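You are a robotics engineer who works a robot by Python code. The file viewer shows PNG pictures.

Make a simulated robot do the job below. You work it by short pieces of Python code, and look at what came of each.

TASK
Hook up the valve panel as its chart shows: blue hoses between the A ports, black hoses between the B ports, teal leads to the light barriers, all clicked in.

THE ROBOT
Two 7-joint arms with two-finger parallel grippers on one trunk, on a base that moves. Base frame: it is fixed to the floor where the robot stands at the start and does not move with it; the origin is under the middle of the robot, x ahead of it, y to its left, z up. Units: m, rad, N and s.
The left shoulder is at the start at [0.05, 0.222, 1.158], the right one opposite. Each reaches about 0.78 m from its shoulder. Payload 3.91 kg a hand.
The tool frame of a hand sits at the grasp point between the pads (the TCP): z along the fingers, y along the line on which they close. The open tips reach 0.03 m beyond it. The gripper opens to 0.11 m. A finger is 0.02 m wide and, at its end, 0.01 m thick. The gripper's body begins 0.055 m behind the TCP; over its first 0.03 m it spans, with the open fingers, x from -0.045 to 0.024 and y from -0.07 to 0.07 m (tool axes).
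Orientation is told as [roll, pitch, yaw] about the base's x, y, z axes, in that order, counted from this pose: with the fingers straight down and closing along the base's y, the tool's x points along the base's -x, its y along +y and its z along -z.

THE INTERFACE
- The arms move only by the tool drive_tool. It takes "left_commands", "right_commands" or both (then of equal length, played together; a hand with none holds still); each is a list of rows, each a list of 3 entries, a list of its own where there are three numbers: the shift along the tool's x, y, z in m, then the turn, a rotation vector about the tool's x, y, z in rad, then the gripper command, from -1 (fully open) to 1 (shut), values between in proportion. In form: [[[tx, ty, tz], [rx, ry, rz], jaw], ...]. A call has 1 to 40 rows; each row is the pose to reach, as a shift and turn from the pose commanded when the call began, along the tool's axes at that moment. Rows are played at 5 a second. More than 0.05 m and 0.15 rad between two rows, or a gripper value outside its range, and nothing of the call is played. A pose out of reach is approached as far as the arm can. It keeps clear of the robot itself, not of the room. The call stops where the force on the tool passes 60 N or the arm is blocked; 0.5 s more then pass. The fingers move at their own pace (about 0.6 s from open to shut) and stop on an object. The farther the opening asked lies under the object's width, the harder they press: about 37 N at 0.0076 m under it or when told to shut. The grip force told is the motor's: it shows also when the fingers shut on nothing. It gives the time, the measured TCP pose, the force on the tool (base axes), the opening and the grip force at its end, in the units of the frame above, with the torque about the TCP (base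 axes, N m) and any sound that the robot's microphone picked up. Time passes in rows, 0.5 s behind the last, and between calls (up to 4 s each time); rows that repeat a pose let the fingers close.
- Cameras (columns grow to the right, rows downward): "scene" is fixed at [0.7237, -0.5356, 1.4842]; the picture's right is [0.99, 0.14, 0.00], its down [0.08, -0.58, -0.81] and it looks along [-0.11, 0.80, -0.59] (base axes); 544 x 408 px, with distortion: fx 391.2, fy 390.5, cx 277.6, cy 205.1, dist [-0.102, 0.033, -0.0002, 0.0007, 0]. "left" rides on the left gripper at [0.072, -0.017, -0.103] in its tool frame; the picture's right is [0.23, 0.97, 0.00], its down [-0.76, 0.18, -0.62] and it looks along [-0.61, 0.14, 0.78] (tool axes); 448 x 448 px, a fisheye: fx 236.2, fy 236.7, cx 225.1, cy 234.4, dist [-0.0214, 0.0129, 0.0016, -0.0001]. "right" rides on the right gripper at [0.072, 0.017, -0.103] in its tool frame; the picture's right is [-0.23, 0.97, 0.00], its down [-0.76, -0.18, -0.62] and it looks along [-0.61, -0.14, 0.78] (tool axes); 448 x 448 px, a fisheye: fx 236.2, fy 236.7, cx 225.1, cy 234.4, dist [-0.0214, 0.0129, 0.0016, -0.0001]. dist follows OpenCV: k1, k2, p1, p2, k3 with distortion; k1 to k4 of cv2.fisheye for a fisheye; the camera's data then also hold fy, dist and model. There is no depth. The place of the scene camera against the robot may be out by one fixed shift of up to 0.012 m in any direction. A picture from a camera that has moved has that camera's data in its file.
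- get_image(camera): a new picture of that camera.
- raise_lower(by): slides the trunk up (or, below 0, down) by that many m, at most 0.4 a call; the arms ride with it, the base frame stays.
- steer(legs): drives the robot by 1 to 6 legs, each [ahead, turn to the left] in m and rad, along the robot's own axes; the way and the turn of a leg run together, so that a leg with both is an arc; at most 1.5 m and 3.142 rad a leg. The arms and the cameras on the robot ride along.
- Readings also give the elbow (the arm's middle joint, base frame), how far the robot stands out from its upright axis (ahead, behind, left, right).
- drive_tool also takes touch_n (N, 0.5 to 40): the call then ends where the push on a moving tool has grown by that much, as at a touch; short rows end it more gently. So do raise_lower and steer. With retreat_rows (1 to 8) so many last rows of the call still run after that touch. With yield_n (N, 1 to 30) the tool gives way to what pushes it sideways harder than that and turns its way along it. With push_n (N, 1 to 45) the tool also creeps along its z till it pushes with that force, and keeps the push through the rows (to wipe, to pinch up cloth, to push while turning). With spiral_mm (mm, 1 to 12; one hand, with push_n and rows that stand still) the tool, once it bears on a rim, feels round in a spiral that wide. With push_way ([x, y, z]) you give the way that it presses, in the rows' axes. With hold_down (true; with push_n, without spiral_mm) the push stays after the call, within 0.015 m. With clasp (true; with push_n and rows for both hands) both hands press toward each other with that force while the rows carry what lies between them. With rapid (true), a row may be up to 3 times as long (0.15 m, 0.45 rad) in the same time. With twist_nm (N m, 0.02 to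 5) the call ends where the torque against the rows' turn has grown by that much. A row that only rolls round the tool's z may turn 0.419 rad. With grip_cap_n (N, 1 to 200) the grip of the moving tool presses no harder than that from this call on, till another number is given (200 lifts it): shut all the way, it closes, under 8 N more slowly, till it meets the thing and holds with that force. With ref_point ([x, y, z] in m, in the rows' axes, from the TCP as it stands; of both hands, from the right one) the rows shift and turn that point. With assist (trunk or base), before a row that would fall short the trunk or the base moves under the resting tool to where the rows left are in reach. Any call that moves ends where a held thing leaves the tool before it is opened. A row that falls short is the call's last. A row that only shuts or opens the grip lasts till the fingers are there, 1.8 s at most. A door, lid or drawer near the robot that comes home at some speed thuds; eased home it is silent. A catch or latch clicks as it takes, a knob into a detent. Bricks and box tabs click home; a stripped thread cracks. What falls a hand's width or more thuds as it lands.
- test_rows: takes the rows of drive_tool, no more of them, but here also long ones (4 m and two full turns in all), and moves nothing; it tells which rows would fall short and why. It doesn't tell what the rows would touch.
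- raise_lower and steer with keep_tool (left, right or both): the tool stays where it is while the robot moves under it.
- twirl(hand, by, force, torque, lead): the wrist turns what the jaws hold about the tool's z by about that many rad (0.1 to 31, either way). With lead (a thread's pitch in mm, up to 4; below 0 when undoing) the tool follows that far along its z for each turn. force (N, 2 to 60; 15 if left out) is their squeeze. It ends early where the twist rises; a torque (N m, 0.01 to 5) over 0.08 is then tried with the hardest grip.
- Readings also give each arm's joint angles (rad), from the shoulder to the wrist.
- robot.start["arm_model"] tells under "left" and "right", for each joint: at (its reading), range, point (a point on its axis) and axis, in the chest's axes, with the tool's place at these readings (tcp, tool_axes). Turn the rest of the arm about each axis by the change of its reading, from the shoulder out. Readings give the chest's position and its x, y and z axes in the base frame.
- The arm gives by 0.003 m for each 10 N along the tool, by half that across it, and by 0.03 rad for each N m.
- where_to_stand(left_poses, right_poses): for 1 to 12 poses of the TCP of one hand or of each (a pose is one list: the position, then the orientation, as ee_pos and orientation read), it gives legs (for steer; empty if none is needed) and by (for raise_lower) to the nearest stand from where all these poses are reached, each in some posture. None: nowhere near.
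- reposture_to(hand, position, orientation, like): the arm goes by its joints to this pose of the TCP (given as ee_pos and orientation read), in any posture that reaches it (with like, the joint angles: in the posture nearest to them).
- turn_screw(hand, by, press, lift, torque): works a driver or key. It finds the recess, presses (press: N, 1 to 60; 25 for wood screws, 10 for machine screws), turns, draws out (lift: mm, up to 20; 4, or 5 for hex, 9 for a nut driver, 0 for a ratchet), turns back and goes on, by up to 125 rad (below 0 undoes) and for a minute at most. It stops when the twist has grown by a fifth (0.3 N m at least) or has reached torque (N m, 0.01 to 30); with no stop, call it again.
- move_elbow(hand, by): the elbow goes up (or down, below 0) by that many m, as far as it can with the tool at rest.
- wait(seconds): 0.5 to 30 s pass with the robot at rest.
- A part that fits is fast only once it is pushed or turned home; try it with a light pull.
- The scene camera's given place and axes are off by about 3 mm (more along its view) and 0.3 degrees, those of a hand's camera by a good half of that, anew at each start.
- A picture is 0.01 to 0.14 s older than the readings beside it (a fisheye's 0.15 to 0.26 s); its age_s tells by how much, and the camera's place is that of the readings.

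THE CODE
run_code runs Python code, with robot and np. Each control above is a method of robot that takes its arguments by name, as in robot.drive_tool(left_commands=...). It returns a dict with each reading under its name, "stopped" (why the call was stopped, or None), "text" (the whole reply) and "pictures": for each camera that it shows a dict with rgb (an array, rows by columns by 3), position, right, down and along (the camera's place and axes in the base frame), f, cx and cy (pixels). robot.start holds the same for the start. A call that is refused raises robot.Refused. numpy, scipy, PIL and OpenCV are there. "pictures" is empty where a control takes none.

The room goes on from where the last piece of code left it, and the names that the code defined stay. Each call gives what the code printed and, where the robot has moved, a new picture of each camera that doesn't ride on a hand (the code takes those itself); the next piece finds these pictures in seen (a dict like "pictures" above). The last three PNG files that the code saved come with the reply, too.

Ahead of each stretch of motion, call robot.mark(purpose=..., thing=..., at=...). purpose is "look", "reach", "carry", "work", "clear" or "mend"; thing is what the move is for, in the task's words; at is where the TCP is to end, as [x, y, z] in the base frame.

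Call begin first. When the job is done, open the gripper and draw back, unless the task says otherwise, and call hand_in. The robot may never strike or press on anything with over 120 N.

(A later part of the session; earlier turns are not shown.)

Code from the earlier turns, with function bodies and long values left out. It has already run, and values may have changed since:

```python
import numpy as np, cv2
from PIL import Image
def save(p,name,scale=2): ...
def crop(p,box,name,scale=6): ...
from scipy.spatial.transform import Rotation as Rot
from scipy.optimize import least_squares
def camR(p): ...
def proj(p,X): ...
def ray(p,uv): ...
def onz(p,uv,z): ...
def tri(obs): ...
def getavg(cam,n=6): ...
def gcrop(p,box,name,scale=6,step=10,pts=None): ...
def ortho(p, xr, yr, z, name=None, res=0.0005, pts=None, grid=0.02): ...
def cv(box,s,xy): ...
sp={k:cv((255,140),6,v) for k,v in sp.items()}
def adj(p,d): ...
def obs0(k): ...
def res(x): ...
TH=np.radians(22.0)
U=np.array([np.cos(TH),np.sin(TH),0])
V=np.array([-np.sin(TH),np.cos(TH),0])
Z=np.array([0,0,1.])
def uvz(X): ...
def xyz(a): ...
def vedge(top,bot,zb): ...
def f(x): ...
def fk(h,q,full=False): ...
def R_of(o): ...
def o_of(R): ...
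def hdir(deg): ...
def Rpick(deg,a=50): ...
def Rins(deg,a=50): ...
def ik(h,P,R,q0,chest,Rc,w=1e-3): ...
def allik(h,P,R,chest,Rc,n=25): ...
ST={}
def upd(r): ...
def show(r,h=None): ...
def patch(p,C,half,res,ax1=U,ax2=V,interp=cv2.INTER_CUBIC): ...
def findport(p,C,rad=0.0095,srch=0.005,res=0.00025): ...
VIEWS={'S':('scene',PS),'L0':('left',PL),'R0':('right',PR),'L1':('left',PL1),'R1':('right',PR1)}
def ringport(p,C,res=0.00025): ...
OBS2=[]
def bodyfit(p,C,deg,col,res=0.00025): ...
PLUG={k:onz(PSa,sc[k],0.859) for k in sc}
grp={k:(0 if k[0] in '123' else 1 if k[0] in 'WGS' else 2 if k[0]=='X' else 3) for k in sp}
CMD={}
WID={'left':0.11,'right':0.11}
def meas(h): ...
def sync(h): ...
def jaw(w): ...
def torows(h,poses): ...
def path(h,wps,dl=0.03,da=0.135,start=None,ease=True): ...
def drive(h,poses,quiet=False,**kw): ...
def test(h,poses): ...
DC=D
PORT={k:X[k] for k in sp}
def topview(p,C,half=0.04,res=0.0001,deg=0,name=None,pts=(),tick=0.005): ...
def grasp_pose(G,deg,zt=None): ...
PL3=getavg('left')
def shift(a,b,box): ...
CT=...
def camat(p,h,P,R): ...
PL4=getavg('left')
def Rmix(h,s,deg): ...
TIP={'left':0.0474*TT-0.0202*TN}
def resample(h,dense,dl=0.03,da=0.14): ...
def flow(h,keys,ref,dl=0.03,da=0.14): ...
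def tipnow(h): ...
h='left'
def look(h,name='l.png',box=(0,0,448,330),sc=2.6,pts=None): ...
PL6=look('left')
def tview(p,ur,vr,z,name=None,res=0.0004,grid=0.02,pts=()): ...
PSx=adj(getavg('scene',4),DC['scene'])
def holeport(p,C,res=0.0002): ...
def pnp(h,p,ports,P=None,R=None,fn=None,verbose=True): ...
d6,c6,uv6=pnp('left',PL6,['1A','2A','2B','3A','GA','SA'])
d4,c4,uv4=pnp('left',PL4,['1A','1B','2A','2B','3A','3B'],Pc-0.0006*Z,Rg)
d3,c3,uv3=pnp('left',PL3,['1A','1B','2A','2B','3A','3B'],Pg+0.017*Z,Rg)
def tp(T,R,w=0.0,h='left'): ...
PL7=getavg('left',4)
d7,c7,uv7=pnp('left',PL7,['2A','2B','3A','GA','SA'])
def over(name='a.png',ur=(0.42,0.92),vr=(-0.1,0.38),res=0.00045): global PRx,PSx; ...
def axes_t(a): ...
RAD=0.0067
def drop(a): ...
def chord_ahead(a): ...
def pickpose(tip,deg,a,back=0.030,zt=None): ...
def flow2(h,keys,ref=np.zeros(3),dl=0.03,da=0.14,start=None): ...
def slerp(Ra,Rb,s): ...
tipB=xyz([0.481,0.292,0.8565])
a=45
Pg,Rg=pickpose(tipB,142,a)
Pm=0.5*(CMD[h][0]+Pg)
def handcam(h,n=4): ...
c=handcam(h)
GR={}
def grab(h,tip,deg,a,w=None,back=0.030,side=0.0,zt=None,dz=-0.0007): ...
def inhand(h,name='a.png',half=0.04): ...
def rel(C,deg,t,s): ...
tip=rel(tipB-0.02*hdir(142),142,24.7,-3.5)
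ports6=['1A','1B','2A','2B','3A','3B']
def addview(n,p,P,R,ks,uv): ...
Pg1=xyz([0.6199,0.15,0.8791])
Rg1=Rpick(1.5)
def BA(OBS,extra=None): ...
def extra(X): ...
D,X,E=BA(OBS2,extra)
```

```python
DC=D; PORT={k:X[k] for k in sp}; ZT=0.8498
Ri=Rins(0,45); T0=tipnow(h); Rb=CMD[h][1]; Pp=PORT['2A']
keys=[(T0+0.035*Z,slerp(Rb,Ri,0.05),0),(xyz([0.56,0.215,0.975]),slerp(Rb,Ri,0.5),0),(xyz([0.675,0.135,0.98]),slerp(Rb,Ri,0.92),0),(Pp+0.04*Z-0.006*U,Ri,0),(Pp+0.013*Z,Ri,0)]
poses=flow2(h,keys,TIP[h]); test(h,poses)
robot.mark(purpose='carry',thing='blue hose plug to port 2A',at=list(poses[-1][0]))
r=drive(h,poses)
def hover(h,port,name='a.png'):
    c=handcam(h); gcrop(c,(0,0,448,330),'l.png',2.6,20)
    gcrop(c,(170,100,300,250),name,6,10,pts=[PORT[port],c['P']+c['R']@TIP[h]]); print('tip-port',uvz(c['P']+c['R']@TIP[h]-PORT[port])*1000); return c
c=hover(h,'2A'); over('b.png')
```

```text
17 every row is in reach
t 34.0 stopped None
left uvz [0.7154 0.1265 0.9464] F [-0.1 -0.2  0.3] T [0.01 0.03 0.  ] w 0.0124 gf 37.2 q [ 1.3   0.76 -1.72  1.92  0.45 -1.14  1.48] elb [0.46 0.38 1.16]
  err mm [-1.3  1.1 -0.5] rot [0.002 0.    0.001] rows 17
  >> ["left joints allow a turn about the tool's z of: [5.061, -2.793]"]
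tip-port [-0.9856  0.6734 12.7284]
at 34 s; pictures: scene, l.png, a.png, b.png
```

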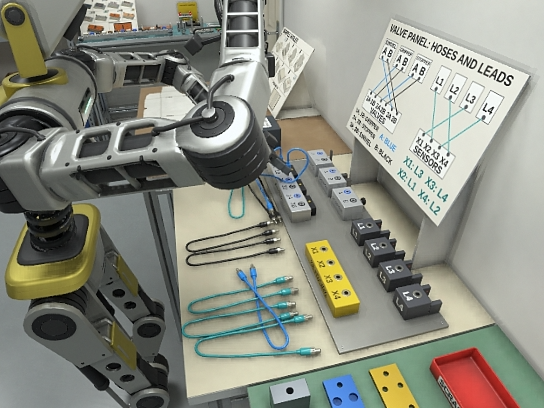

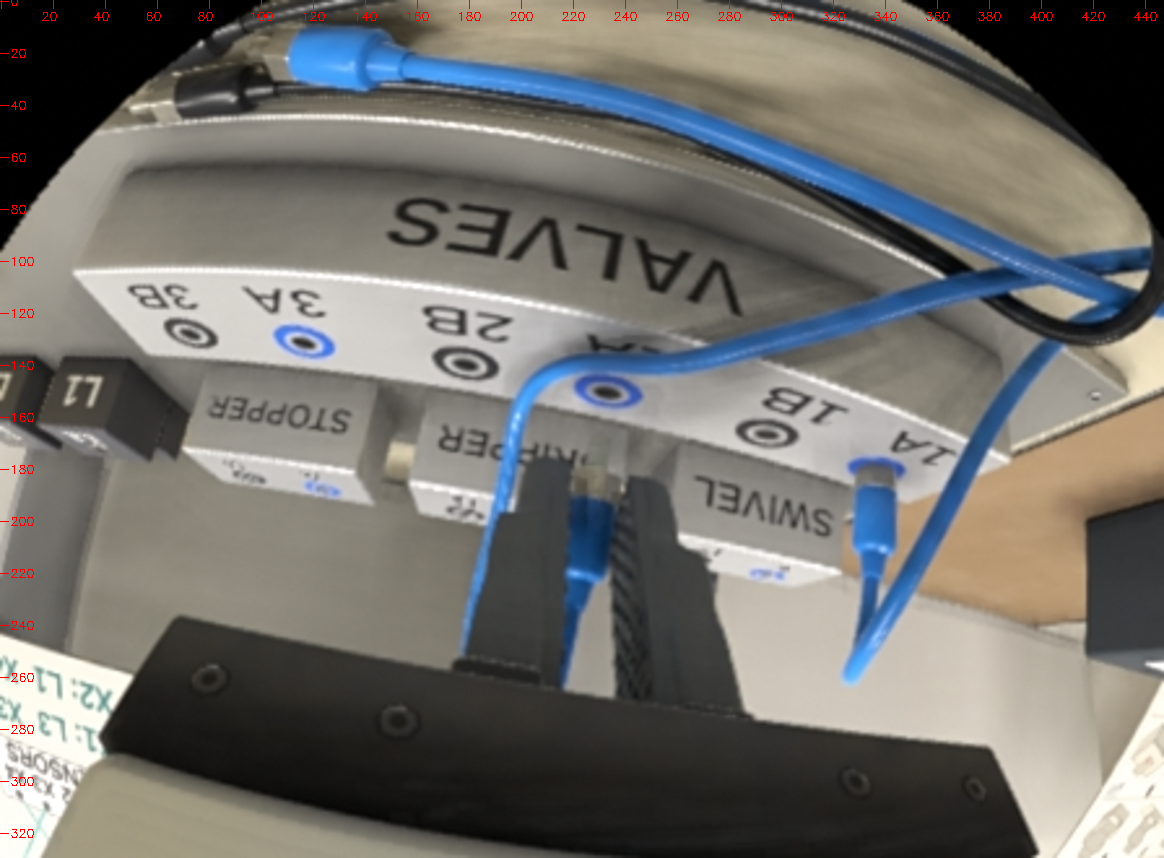

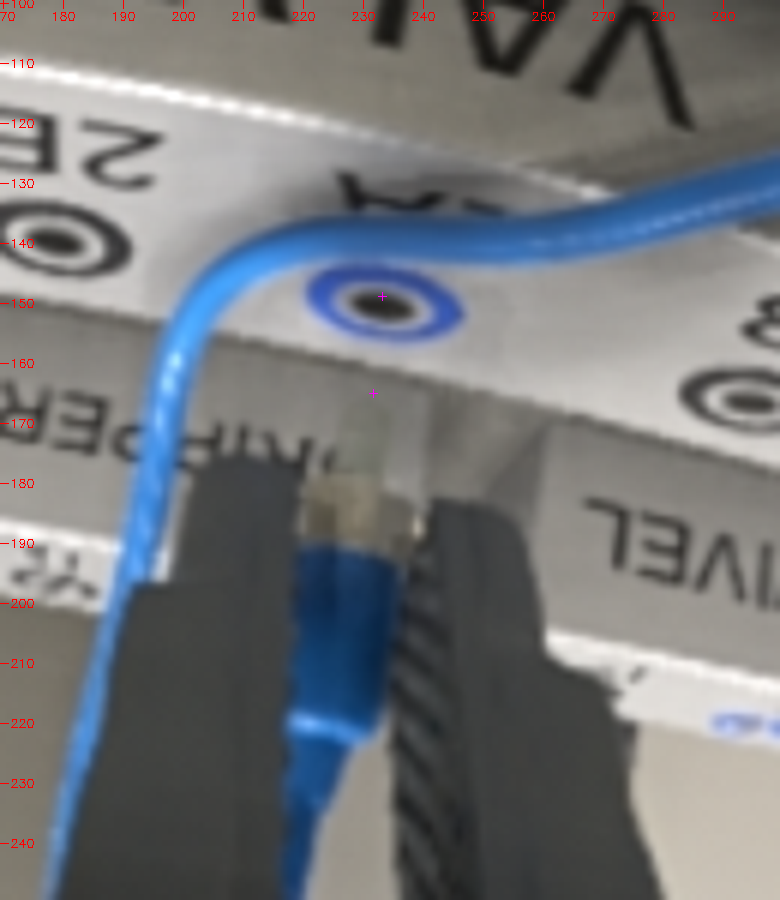

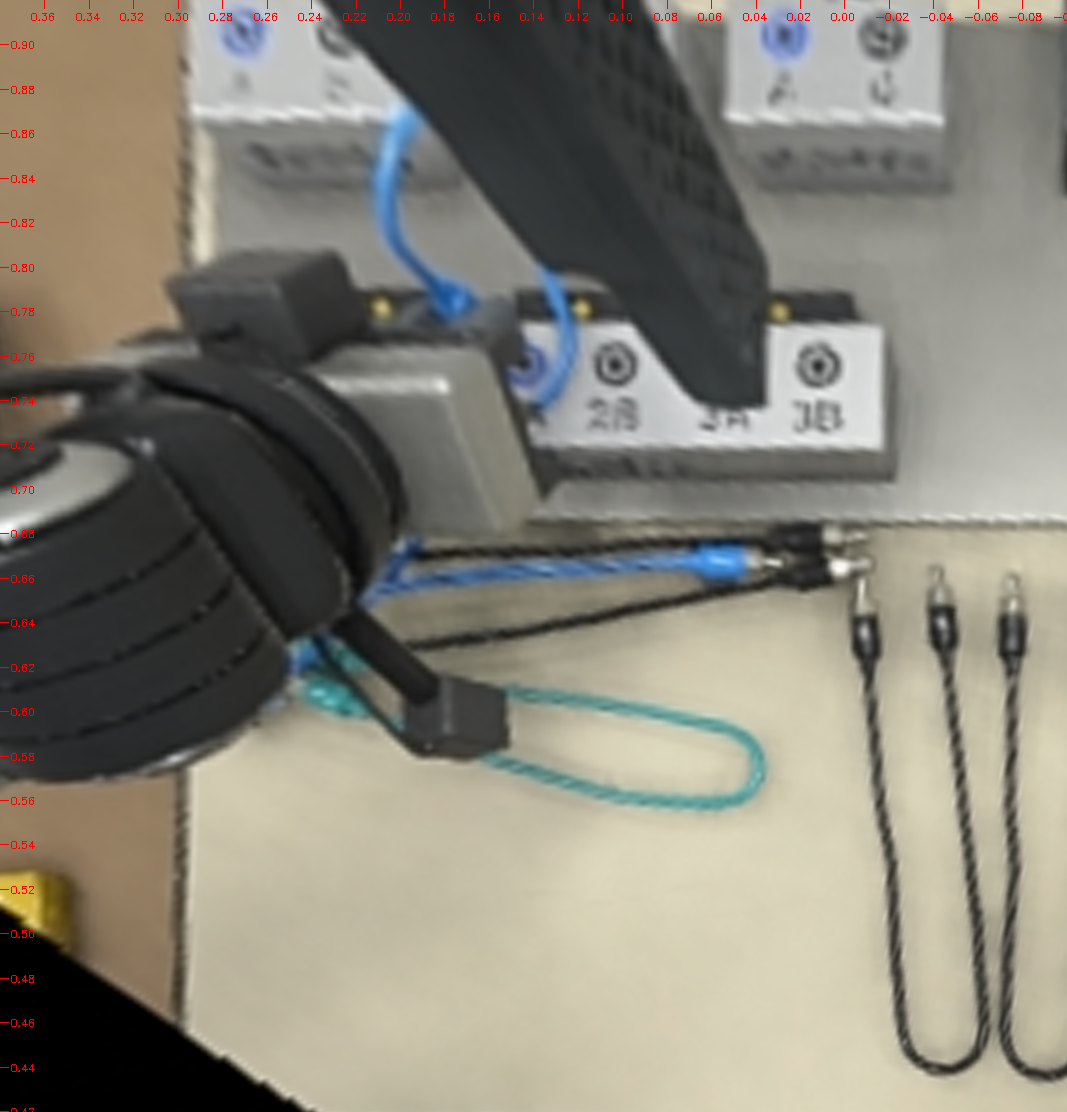

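```python
p=inhand(h,'a.png'); d,cc_,uv=pnp(h,p,['2B','3A','3B','1B','SA'])
Pt=CMD[h][0]+d[:3]; Rt=Rot.from_rotvec(d[3:]).as_matrix()@CMD[h][1]; print(uvz(Pt+Rt@TIP[h]-Pp)*1000)
topview(cc_,Pp,0.04,name='b.png')
gcrop(PSx,(265,135,315,195),'c.png',16,5,pts=[Pt+Rt@TIP[h],Pp])
```

```text
pnp mm [-1.33  0.26 -1.08] mrad [1.6 1.3 0.4] res px [0.21 0.04 0.02 0.15 0.14]
[-1.3856  0.3312 11.8943]
at 34 s; pictures: a.png, b.png, c.png
```

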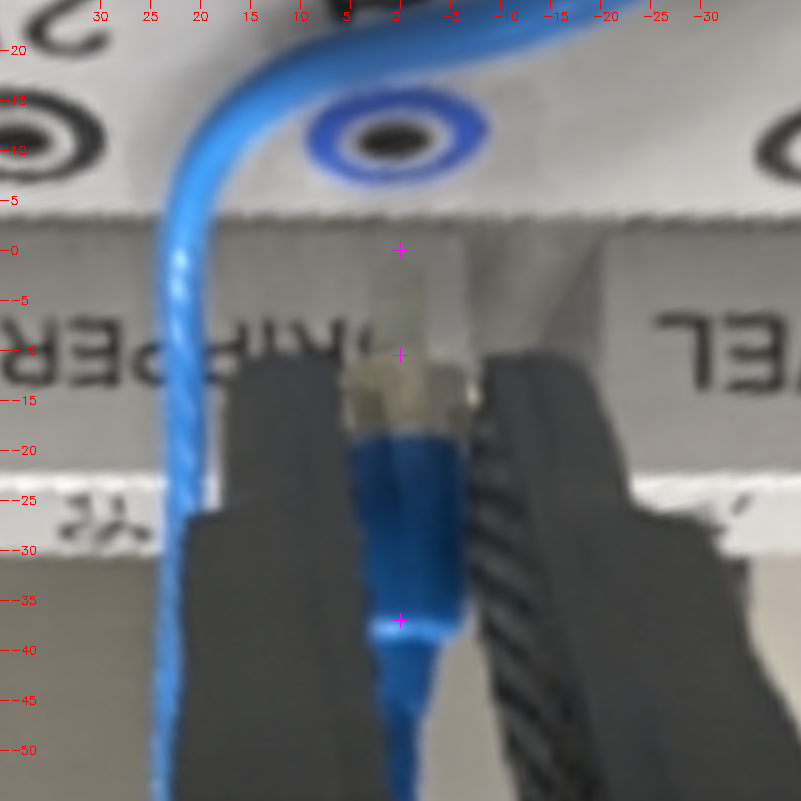

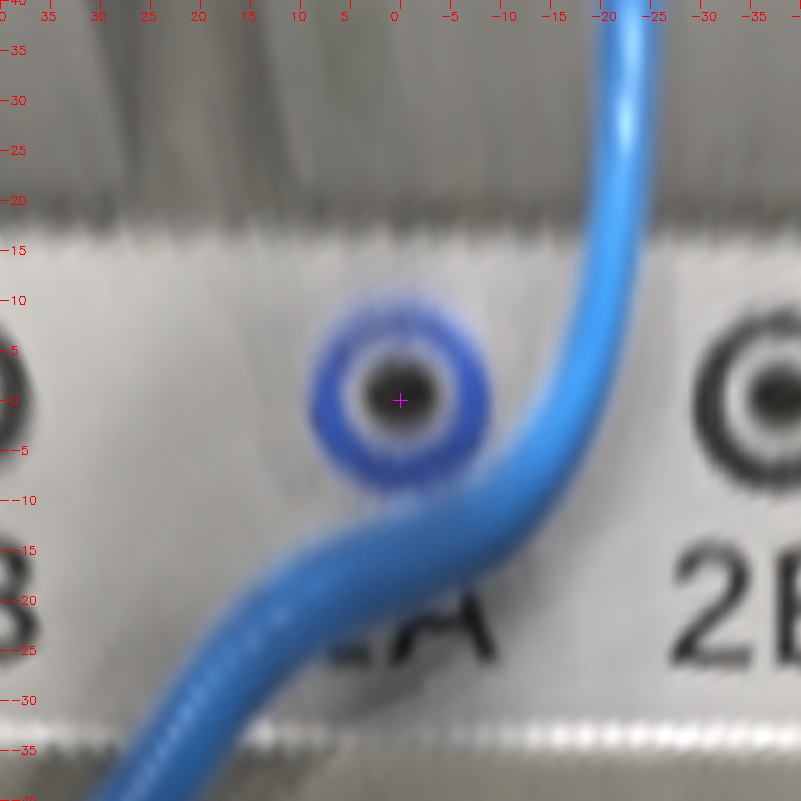

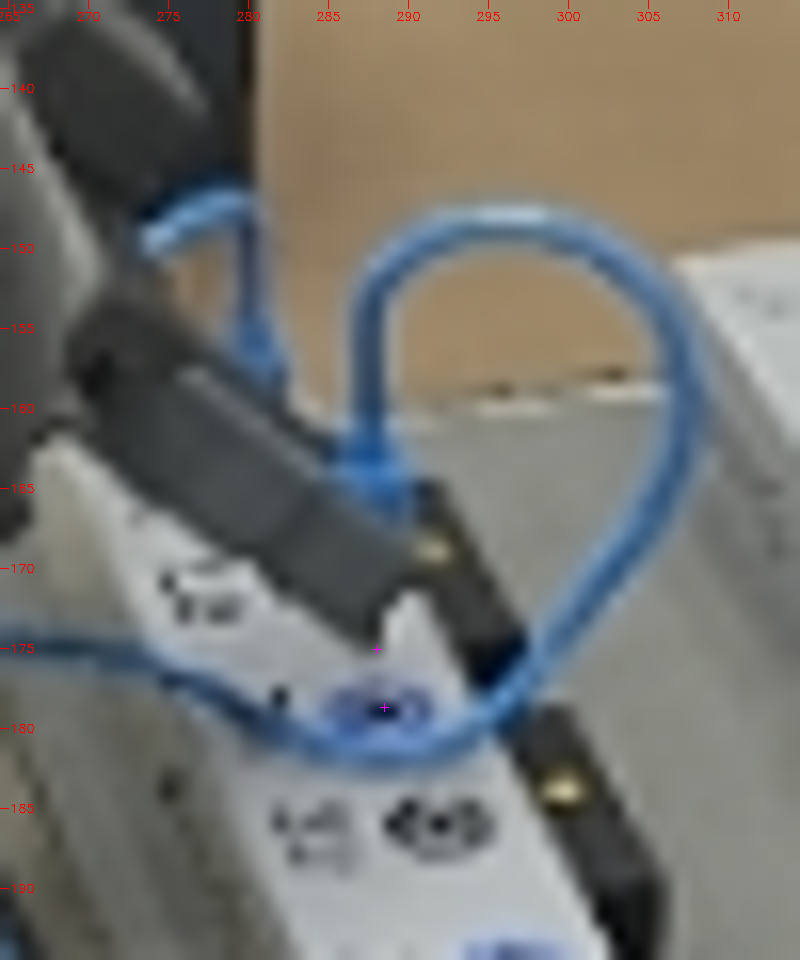

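```python
def insert(h,port,corr,depth=0.0105,over=0.0095,touch=17,pull=True):
    Ri=CMD[h][1]; Pp=PORT[port]+np.array(corr); z0=(tipnow(h)-Pp)[2]
    zs=[z for z in (0.012,0.007,0.003) if z<z0-0.002]+[0.0,-0.003,-0.006,-0.009]+list(np.linspace(-0.009,-depth-over,6)[1:])
    robot.mark(purpose='work',thing='plug into port '+port,at=list(tp(Pp-depth*Z,Ri,h=h)[0]))
    r=drive(h,[tp(Pp+z*Z,Ri,h=h) for z in zs],touch_n=touch)
    Pm,Rm=meas(h); dz=uvz(Pm+Rm@TIP[h]-PORT[port])*1000; snap='snap' in r['text'] or 'click' in r['text']
    print('PRESS tip-port',dz.round(1),'snap',snap)
    if snap and pull: return lightpull(h,port)
    return False
def lightpull(h,port):
    Pm,Rm=meas(h); Ri=CMD[h][1]; Pc=CMD[h][0].copy(); Pn=0.5*(Pc+Pm); Pn[2]=Pm[2]+0.0004
    r=drive(h,[(0.5*(Pc+Pn),Ri,0),(Pn,Ri,0),(Pn+0.0025*Z,Ri,0),(Pn+0.0036*Z,Ri,0)])
    P2,R2=meas(h); F=r[h+'_contact_force'][2]; rise=(P2-Pm)[2]*1000
    print('PULL F',F,'rise mm',round(rise,1),'tip-port',(uvz(P2+R2@TIP[h]-PORT[port])*1000).round(1)); GR[h]['Pn']=Pn
    return F<-2.5
def release(h,port,back=0.075,up=0.055,w=0.026,go=True):
    Pn=GR[h]['Pn']; Ri=CMD[h][1]; d=Ri[:,2]*[1,1,0]; d/=np.linalg.norm(d)
    robot.mark(purpose='clear',thing='plug in '+port,at=list(Pn-back*d+up*Z))
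    ps=[(Pn,Ri,w),(Pn,Ri,w)]+path(h,[(Pn-0.02*d+0.012*Z,Ri,w),(Pn-back*d+up*Z,Ri,w)],dl=0.022,start=(Pn,Ri,w))
    return drive(h,ps) if go else ps
TIP[h]=TIP[h]-0.0005*GR[h]['tt']
ok=insert(h,'2A',0.0012*U-0.0003*V); print(ok)
gcrop(getavg(h,4),(170,100,300,250),'a.png',6,10)
```

```text
t 36.8 stopped stopped in row 11 (left hand): the force on the tool changed by as much as was asked; the commanded pose now lies on the row's line, as far along as the tool got
left uvz [0.7171 0.1245 0.9255] F [-0.1  1.3  2.7] T [-0.08 -0.01  0.05] w 0.0124 gf 37.0 q [ 1.24  0.75 -1.72  1.88  0.38 -1.12  1.51] elb [0.46 0.37 1.14]
  err mm [-0.8 -0.6 12.1] rot [ 0.    -0.013  0.001] rows 11
  >> ["left joints allow a turn about the tool's z of: [5.061, -2.793]", "stopped in row 11 (left hand): the force on the tool changed by as much as was asked; the commanded pose now lies on the row's line, as far along as the tool got"]
PRESS tip-port [ 0.9 -0.9 -7.7] snap False
False
at 37 s; pictures: scene, a.png
```

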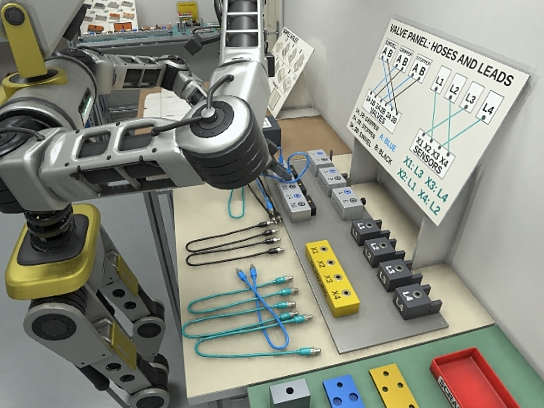

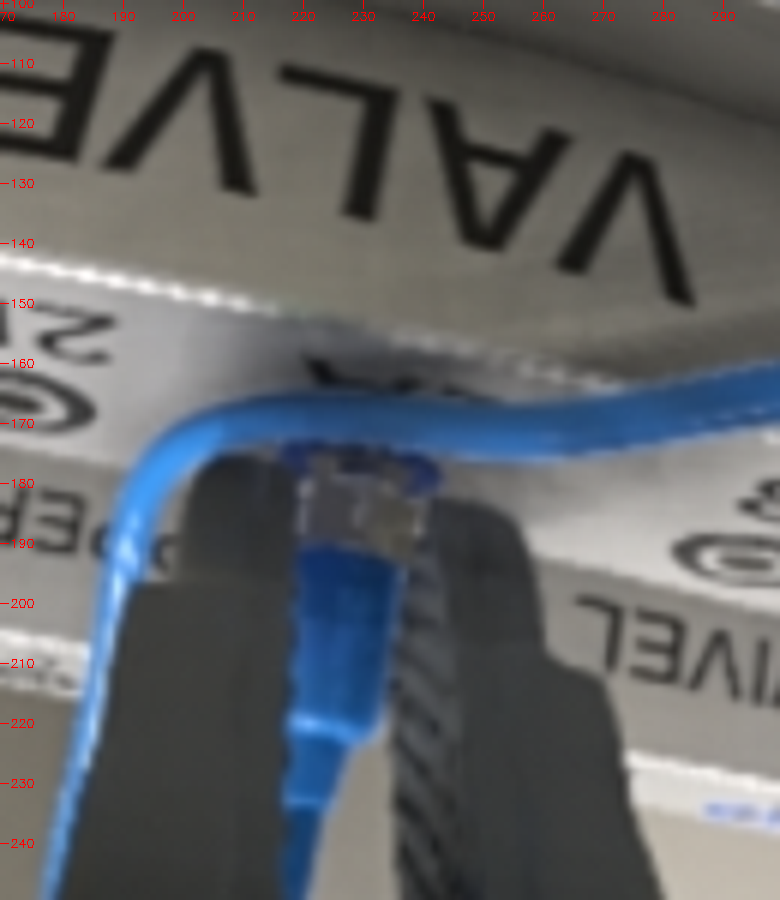

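```python
def insert(h,port,corr,depth=0.0105,over=0.011,touch=32,pull=True,Ri=None):
    Ri=CMD[h][1] if Ri is None else Ri; Pp=PORT[port]+np.array(corr); z0=(tipnow(h)-Pp)[2]
    zs=[z for z in (0.012,0.007,0.003,0.0,-0.003,-0.006,-0.009) if z<z0-0.001]+[z for z in np.linspace(-0.009,-depth-over,6)[1:] if z<z0-0.001]
    robot.mark(purpose='work',thing='plug into port '+port,at=list(tp(Pp-depth*Z,Ri,h=h)[0]))
    r=drive(h,[tp(Pp+z*Z,Ri,h=h) for z in zs],touch_n=touch)
    Pm,Rm=meas(h); dz=uvz(Pm+Rm@TIP[h]-PORT[port])*1000; snap='snap' in r['text'] or 'click' in r['text']
    if r['stopped']:
        P=tp(Pp,Ri,h=h)[0]; P[2]=Pm[2]; CMD[h]=(P,Ri)
    print('PRESS tip-port',dz.round(1),'snap',snap)
    if snap and pull: return lightpull(h,port)
    return False
corr=0.0012*U-0.0003*V
P=tp(PORT['2A']+corr,Rins(0,45))[0]; P[2]=meas(h)[0][2]; CMD[h]=(P,Rins(0,45))
ok=insert(h,'2A',corr-0.0003*V,touch=28); print(ok)
gcrop(getavg(h,4),(170,100,300,250),'a.png',6,10)
```

```text
t 38.2 stopped None
left uvz [0.7171 0.1246 0.9247] F [-8.6  5.4 24.9] T [-0.07 -0.14  0.09] w 0.0124 gf 37.0 q [ 1.23  0.74 -1.71  1.87  0.36 -1.11  1.52] elb [0.46 0.37 1.14]
  err mm [-0.8 -0.2 12.8] rot [-0.002 -0.022  0.004] rows 6
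  >> ["left joints allow a turn about the tool's z of: [5.236, -2.793]"]
PRESS tip-port [ 1.3 -0.8 -8.3] snap False
False
at 38 s; pictures: scene, a.png
```

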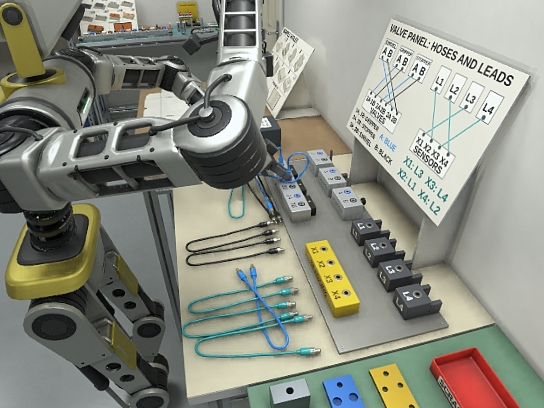

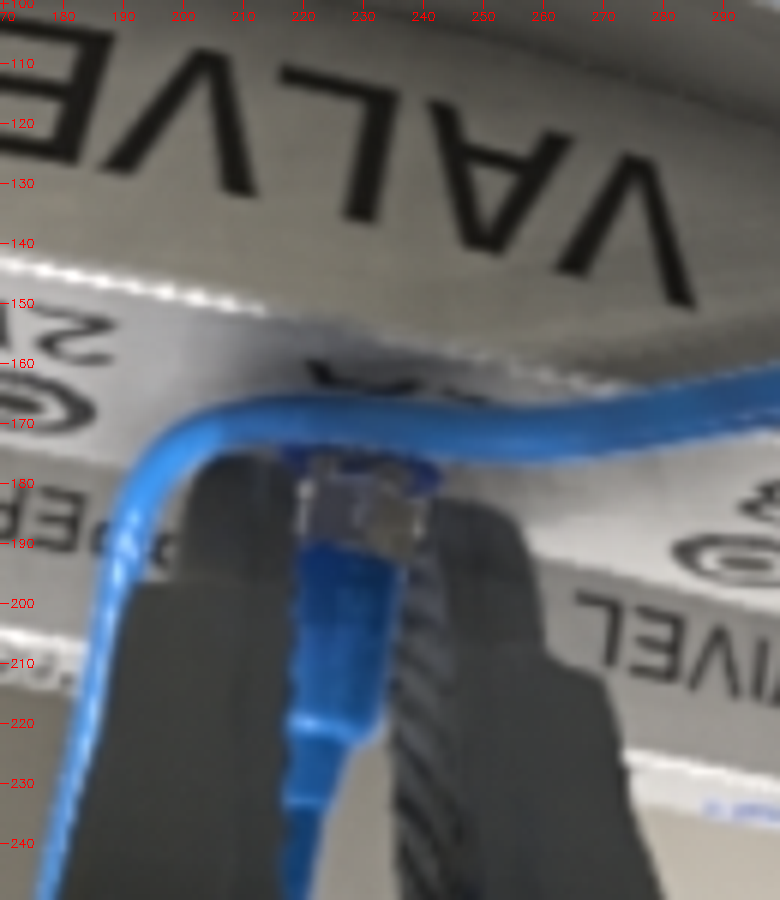

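```python
Ri=Rins(0,45); corr=0.0009*U-0.0002*V
Pn=tp(PORT['2A']+corr-0.0078*Z,Ri)[0]
robot.mark(purpose='mend',thing='blue hose plug in 2A',at=list(Pn+0.0045*Z))
r=drive(h,[(Pn-0.005*Z,Ri,0),(Pn,Ri,0),(Pn,Ri,0.018),(Pn+0.0025*Z,Ri,0.018),(Pn+0.005*Z,Ri,0.018),(Pn+0.005*Z,Ri,0.018),(Pn+0.005*Z,Ri,0.0)])
TIP[h]=TIP[h]+0.0045*GR[h]['tt']
p=inhand(h,'a.png')
```

```text
t 40.2 stopped None
left uvz [0.7184 0.126  0.9302] F [ 0.2 -0.2  0.7] T [-0.03  0.01 -0.01] w 0.0124 gf 36.5 q [ 1.25  0.75 -1.7   1.88  0.41 -1.12  1.48] elb [0.46 0.37 1.14]
  err mm [ 0.8  0.7 -0.4] rot [-0.     0.001  0.002] rows 7
  >> ["left joints allow a turn about the tool's z of: [5.061, -2.793]"]
at 40 s; pictures: scene, a.png
```

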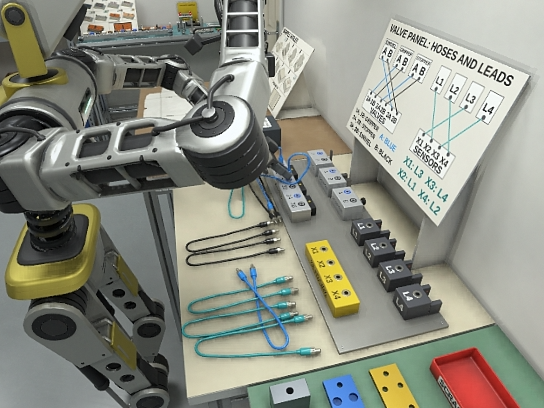

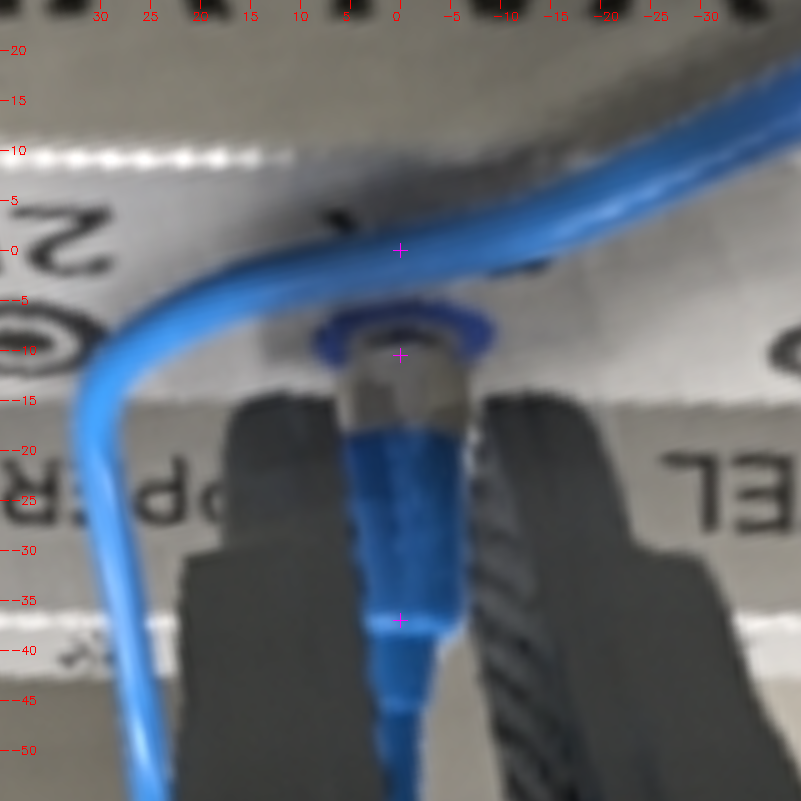

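```python
ok=insert(h,'2A',corr,touch=28,over=0.010); print(ok)
gcrop(getavg(h,4),(170,100,300,250),'a.png',6,10)
```

```text
t 41.6 stopped None
left uvz [0.7168 0.1253 0.9273] F [-5.   1.9 15.7] T [ 0.02 -0.12  0.04] w 0.0124 gf 37.0 q [ 1.23  0.75 -1.7   1.87  0.38 -1.12  1.5 ] elb [0.46 0.37 1.14]
  err mm [-0.7  0.   9.9] rot [-0.001 -0.014  0.004] rows 6
  >> ["left joints allow a turn about the tool's z of: [5.236, -2.793]", 'heard: snap']
PRESS tip-port [  0.8  -0.1 -10.4] snap True
t 42.7 stopped None
left uvz [0.7176 0.1252 0.9272] F [ 2.8 -0.2 -2.4] T [-0.01  0.01  0.  ] w 0.0124 gf 37.0 q [ 1.25  0.74 -1.72  1.88  0.42 -1.12  1.49] elb [0.46 0.37 1.14]
  err mm [ 0.4 -0.1 -4.1] rot [0.001 0.007 0.004] rows 4
  >> ["left joints allow a turn about the tool's z of: [5.061, -2.793]"]
PULL F -2.4 rise mm -0.1 tip-port [  0.6  -0.2 -10.9]
False
at 43 s; pictures: scene, a.png
```

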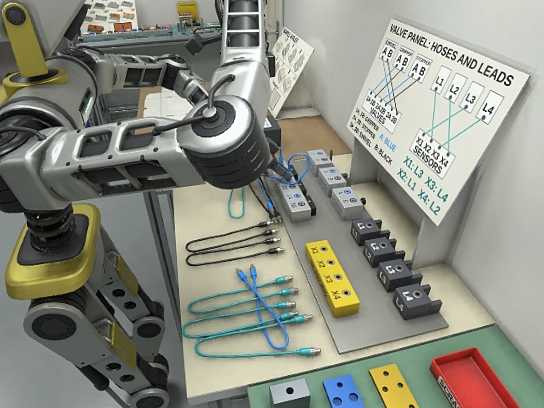

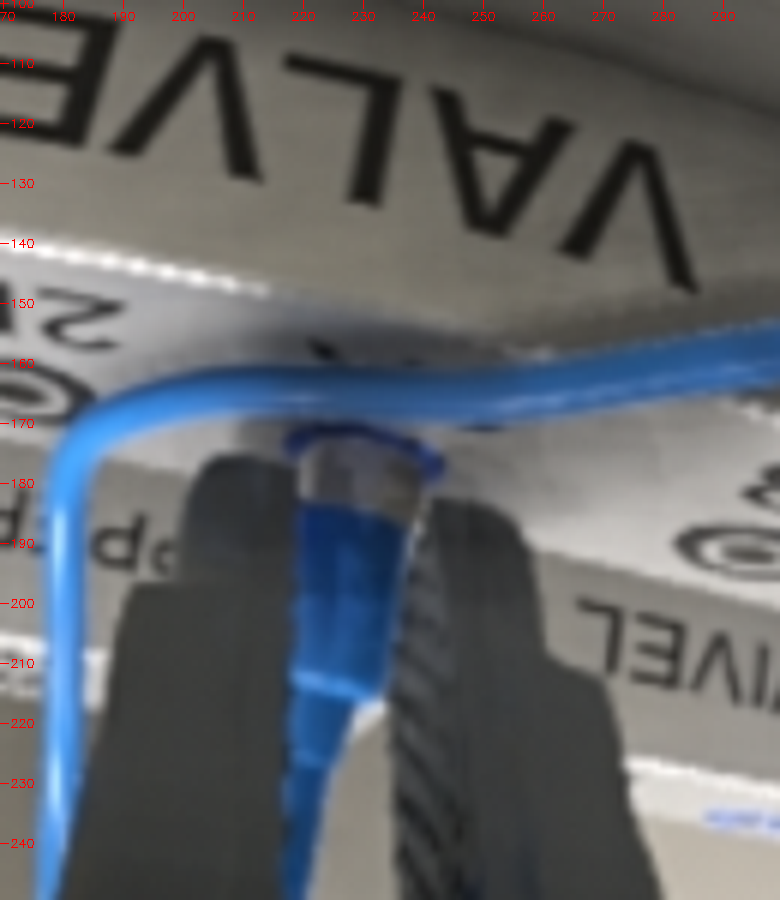

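```python
def lightpull(h,port):
    Pm,Rm=meas(h); Ri=CMD[h][1]; Pc=CMD[h][0].copy(); Pn=0.5*(Pc+Pm); Pn[2]=Pm[2]+0.0004
    r=drive(h,[(0.5*(Pc+Pn),Ri,0),(Pn,Ri,0),(Pn+0.003*Z,Ri,0),(Pn+0.0046*Z,Ri,0)])
    P2,R2=meas(h); F=r[h+'_contact_force'][2]; rise=(P2-Pm)[2]*1000
    print('PULL F',F,'rise mm',round(rise,1),'tip-port',(uvz(P2+R2@TIP[h]-PORT[port])*1000).round(1)); GR[h]['Pn']=Pn
    return F<-2 and rise<2
r=release(h,'2A',back=0.07,up=0.07)
over(); c=handcam(h); gcrop(c,(0,0,448,330),'l.png',2.6,20); gcrop(PSx,(200,120,340,250),'b.png',7)
```

```text
t 44.8 stopped None
left uvz [0.6482 0.1266 0.997 ] F [-0.3 -0.3 -0.2] T [ 0.01  0.02 -0.03] w 0.0264 gf 0.1 q [ 1.34  0.88 -1.66  2.25  0.49 -1.36  1.53] elb [0.44 0.4  1.17]
  err mm [ 1.   1.3 -0.7] rot [-0.002 -0.002 -0.   ] rows 8
  >> ["left joints allow a turn about the tool's z of: [5.061, -2.793]"]
at 45 s; pictures: scene, a.png, l.png, b.png
```

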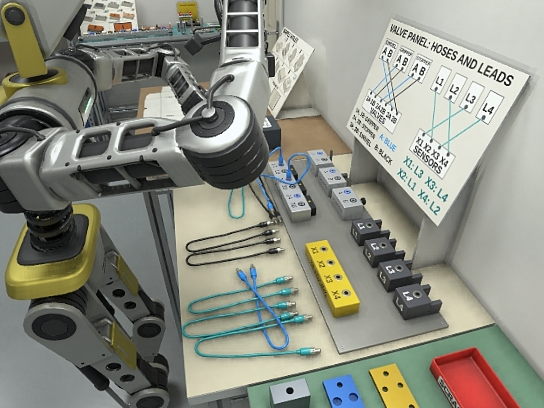

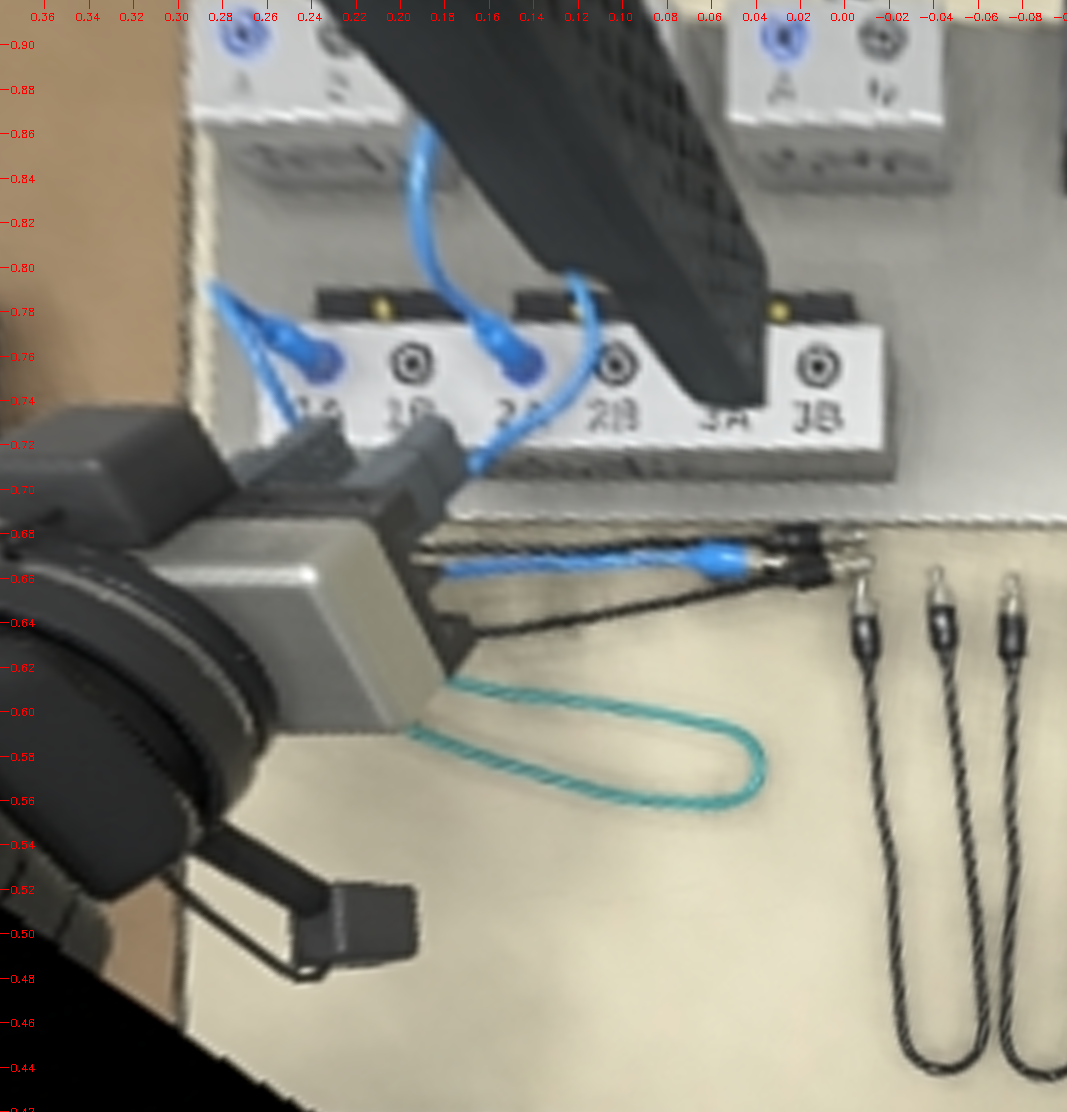

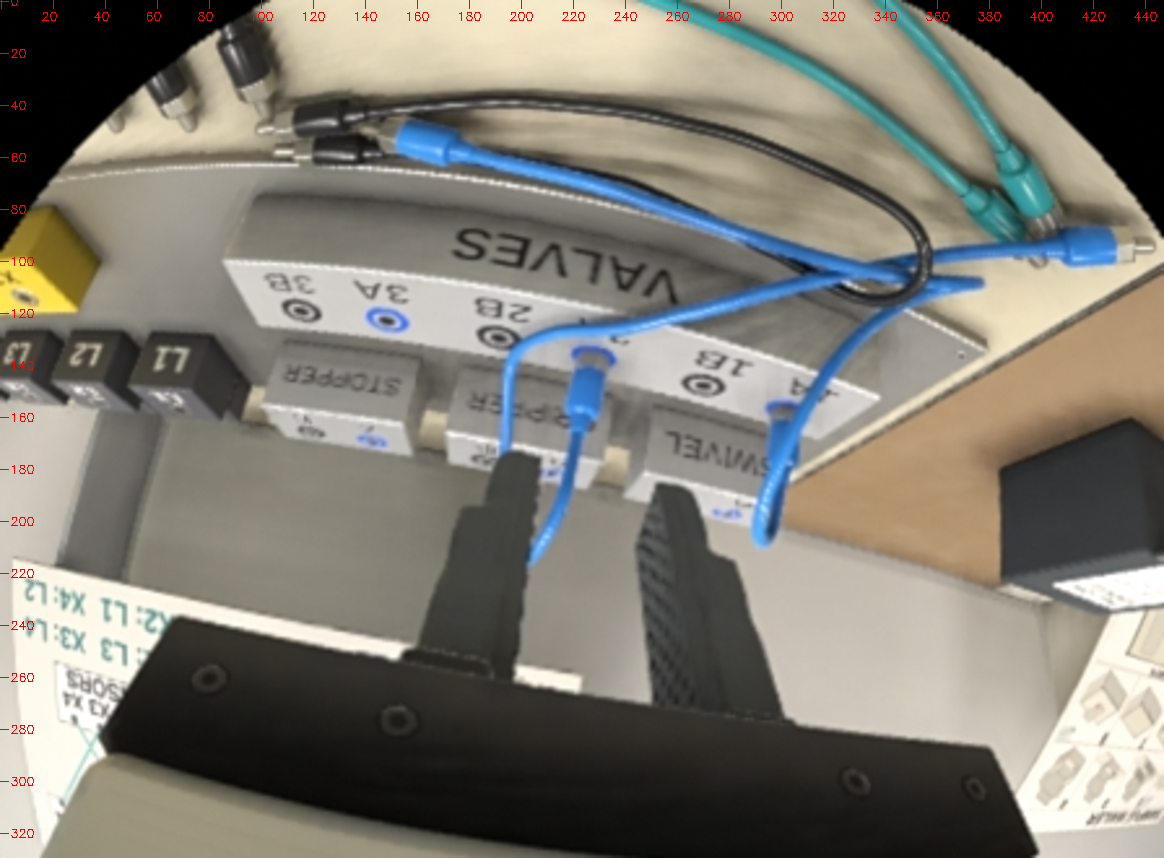

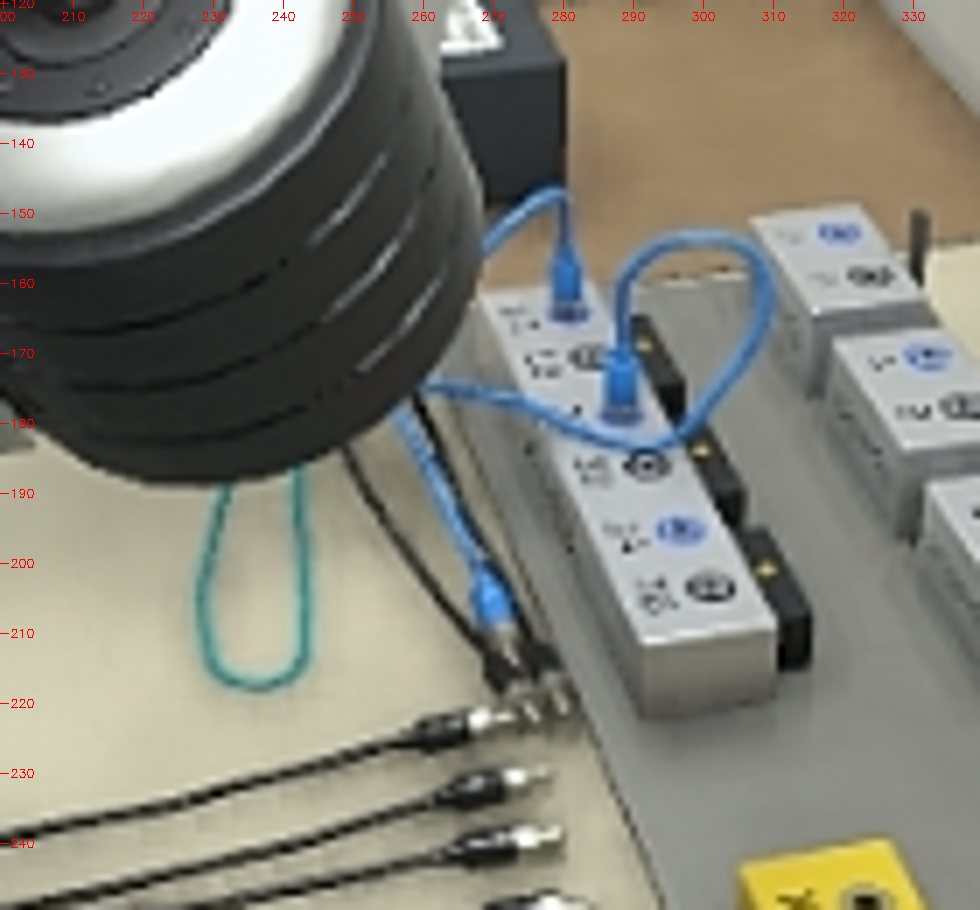

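```python
cL=handcam(h,10)
gcrop(cL,(280,50,448,170),'a.png',7,10)
tview(cL,(0.54,0.76),(-0.04,0.32),0.862,'b.png',res=0.0003)
gcrop(cL,(80,20,200,90),'c.png',9,10)
```

```text
at 45 s; pictures: a.png, b.png, c.png
```

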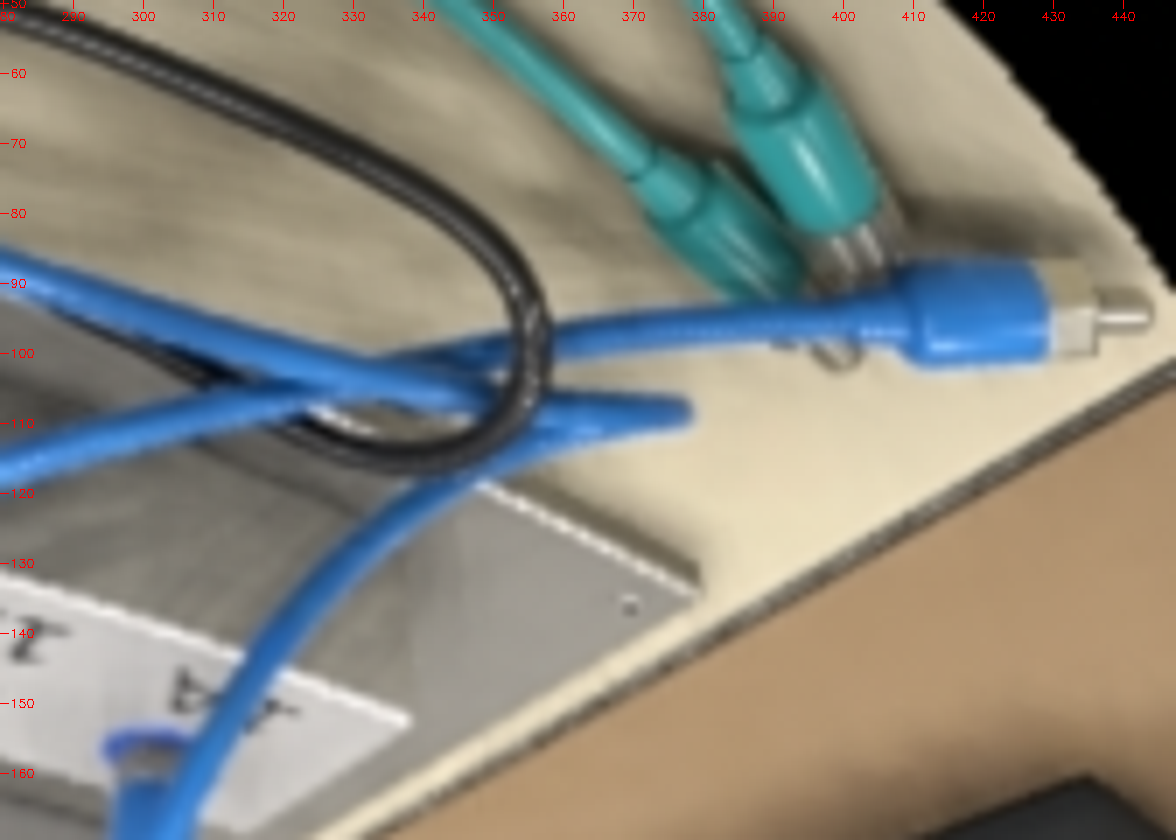

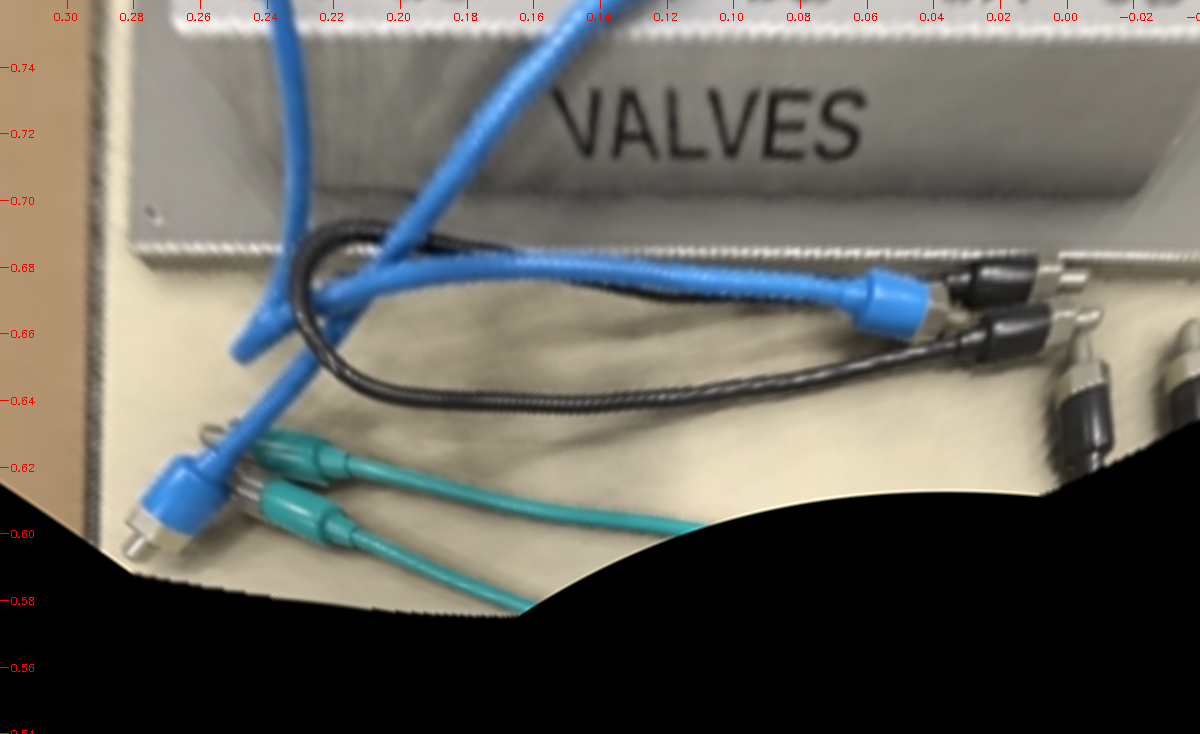

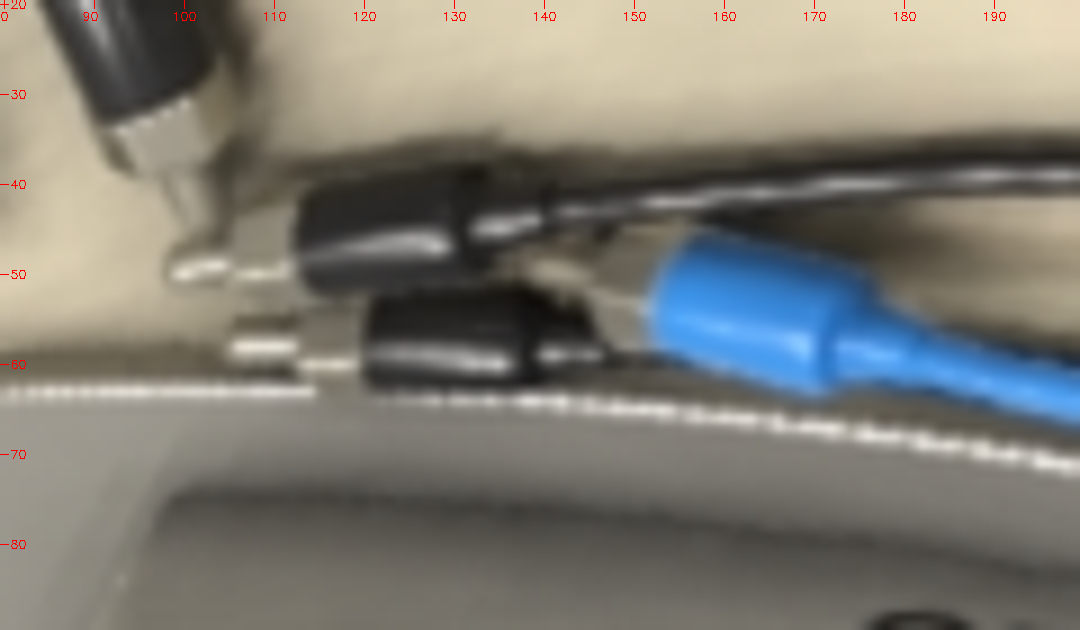

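```python
def corner_pose(C,deg,a,zc):
    """lowest finger corner over point C (xy) at height zc"""
    ar=np.radians(a); P=np.array(C)-(-0.01*np.cos(ar)+0.03*np.sin(ar))*hdir(deg); P[2]=zc+drop(a); return P,Rpick(deg,a)
Pq,Rq=corner_pose(xyz([0.643,0.10,0]),-80,40,0.853)
Rb=CMD[h][1]; print(np.degrees(Rot.from_matrix(Rb.T@Rq).magnitude()),uvz(Rot.from_matrix(Rq@Rb.T).as_rotvec()))
Pm=xyz([0.625,0.12,1.0])
poses=flow2(h,[(Pm,slerp(Rb,Rq,0.6),0.014),(Pq+0.06*Z,Rq,0.014),(Pq,Rq,0.014)]); test(h,poses)
def simq(h,poses,q=None):
    q=np.array(ST[h+'_joint angles']) if q is None else q; ch=np.array(ST['chest position']); Rc=np.array(ST['chest axes']).T
    for i,(P,R,w) in enumerate(poses):
        q,e=ik(h,P,R,q,ch,Rc)
        if i%4==0 or i==len(poses)-1: print(i,q.round(2),round(e,4),uvz(ch+Rc@fk(h,q,True)[2][3]).round(2))
    return q
simq(h,poses)
```

```text
123.42283594947355 [-1.266   1.0623  1.3816]
19 every row is in reach
0 [ 1.34  0.88 -1.62  2.25  0.59 -1.38  1.6 ] 0.0 [0.44 0.4  1.17]
4 [ 1.31  0.89 -1.46  2.17  0.96 -1.38  1.87] 0.0 [0.44 0.41 1.17]
8 [ 1.25  0.93 -1.34  2.06  1.27 -1.3   2.1 ] 0.0 [0.43 0.41 1.16]
12 [ 1.13  0.96 -1.26  1.91  1.53 -1.13  2.27] 0.0 [0.41 0.42 1.14]
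16 [ 0.92  0.93 -1.25  1.73  1.68 -0.89  2.29] 0.0 [0.4  0.41 1.11]
18 [ 0.88  0.9  -1.27  1.67  1.68 -0.85  2.23] 0.0 [0.4  0.41 1.1 ]
at 45 s; pictures: scene
```

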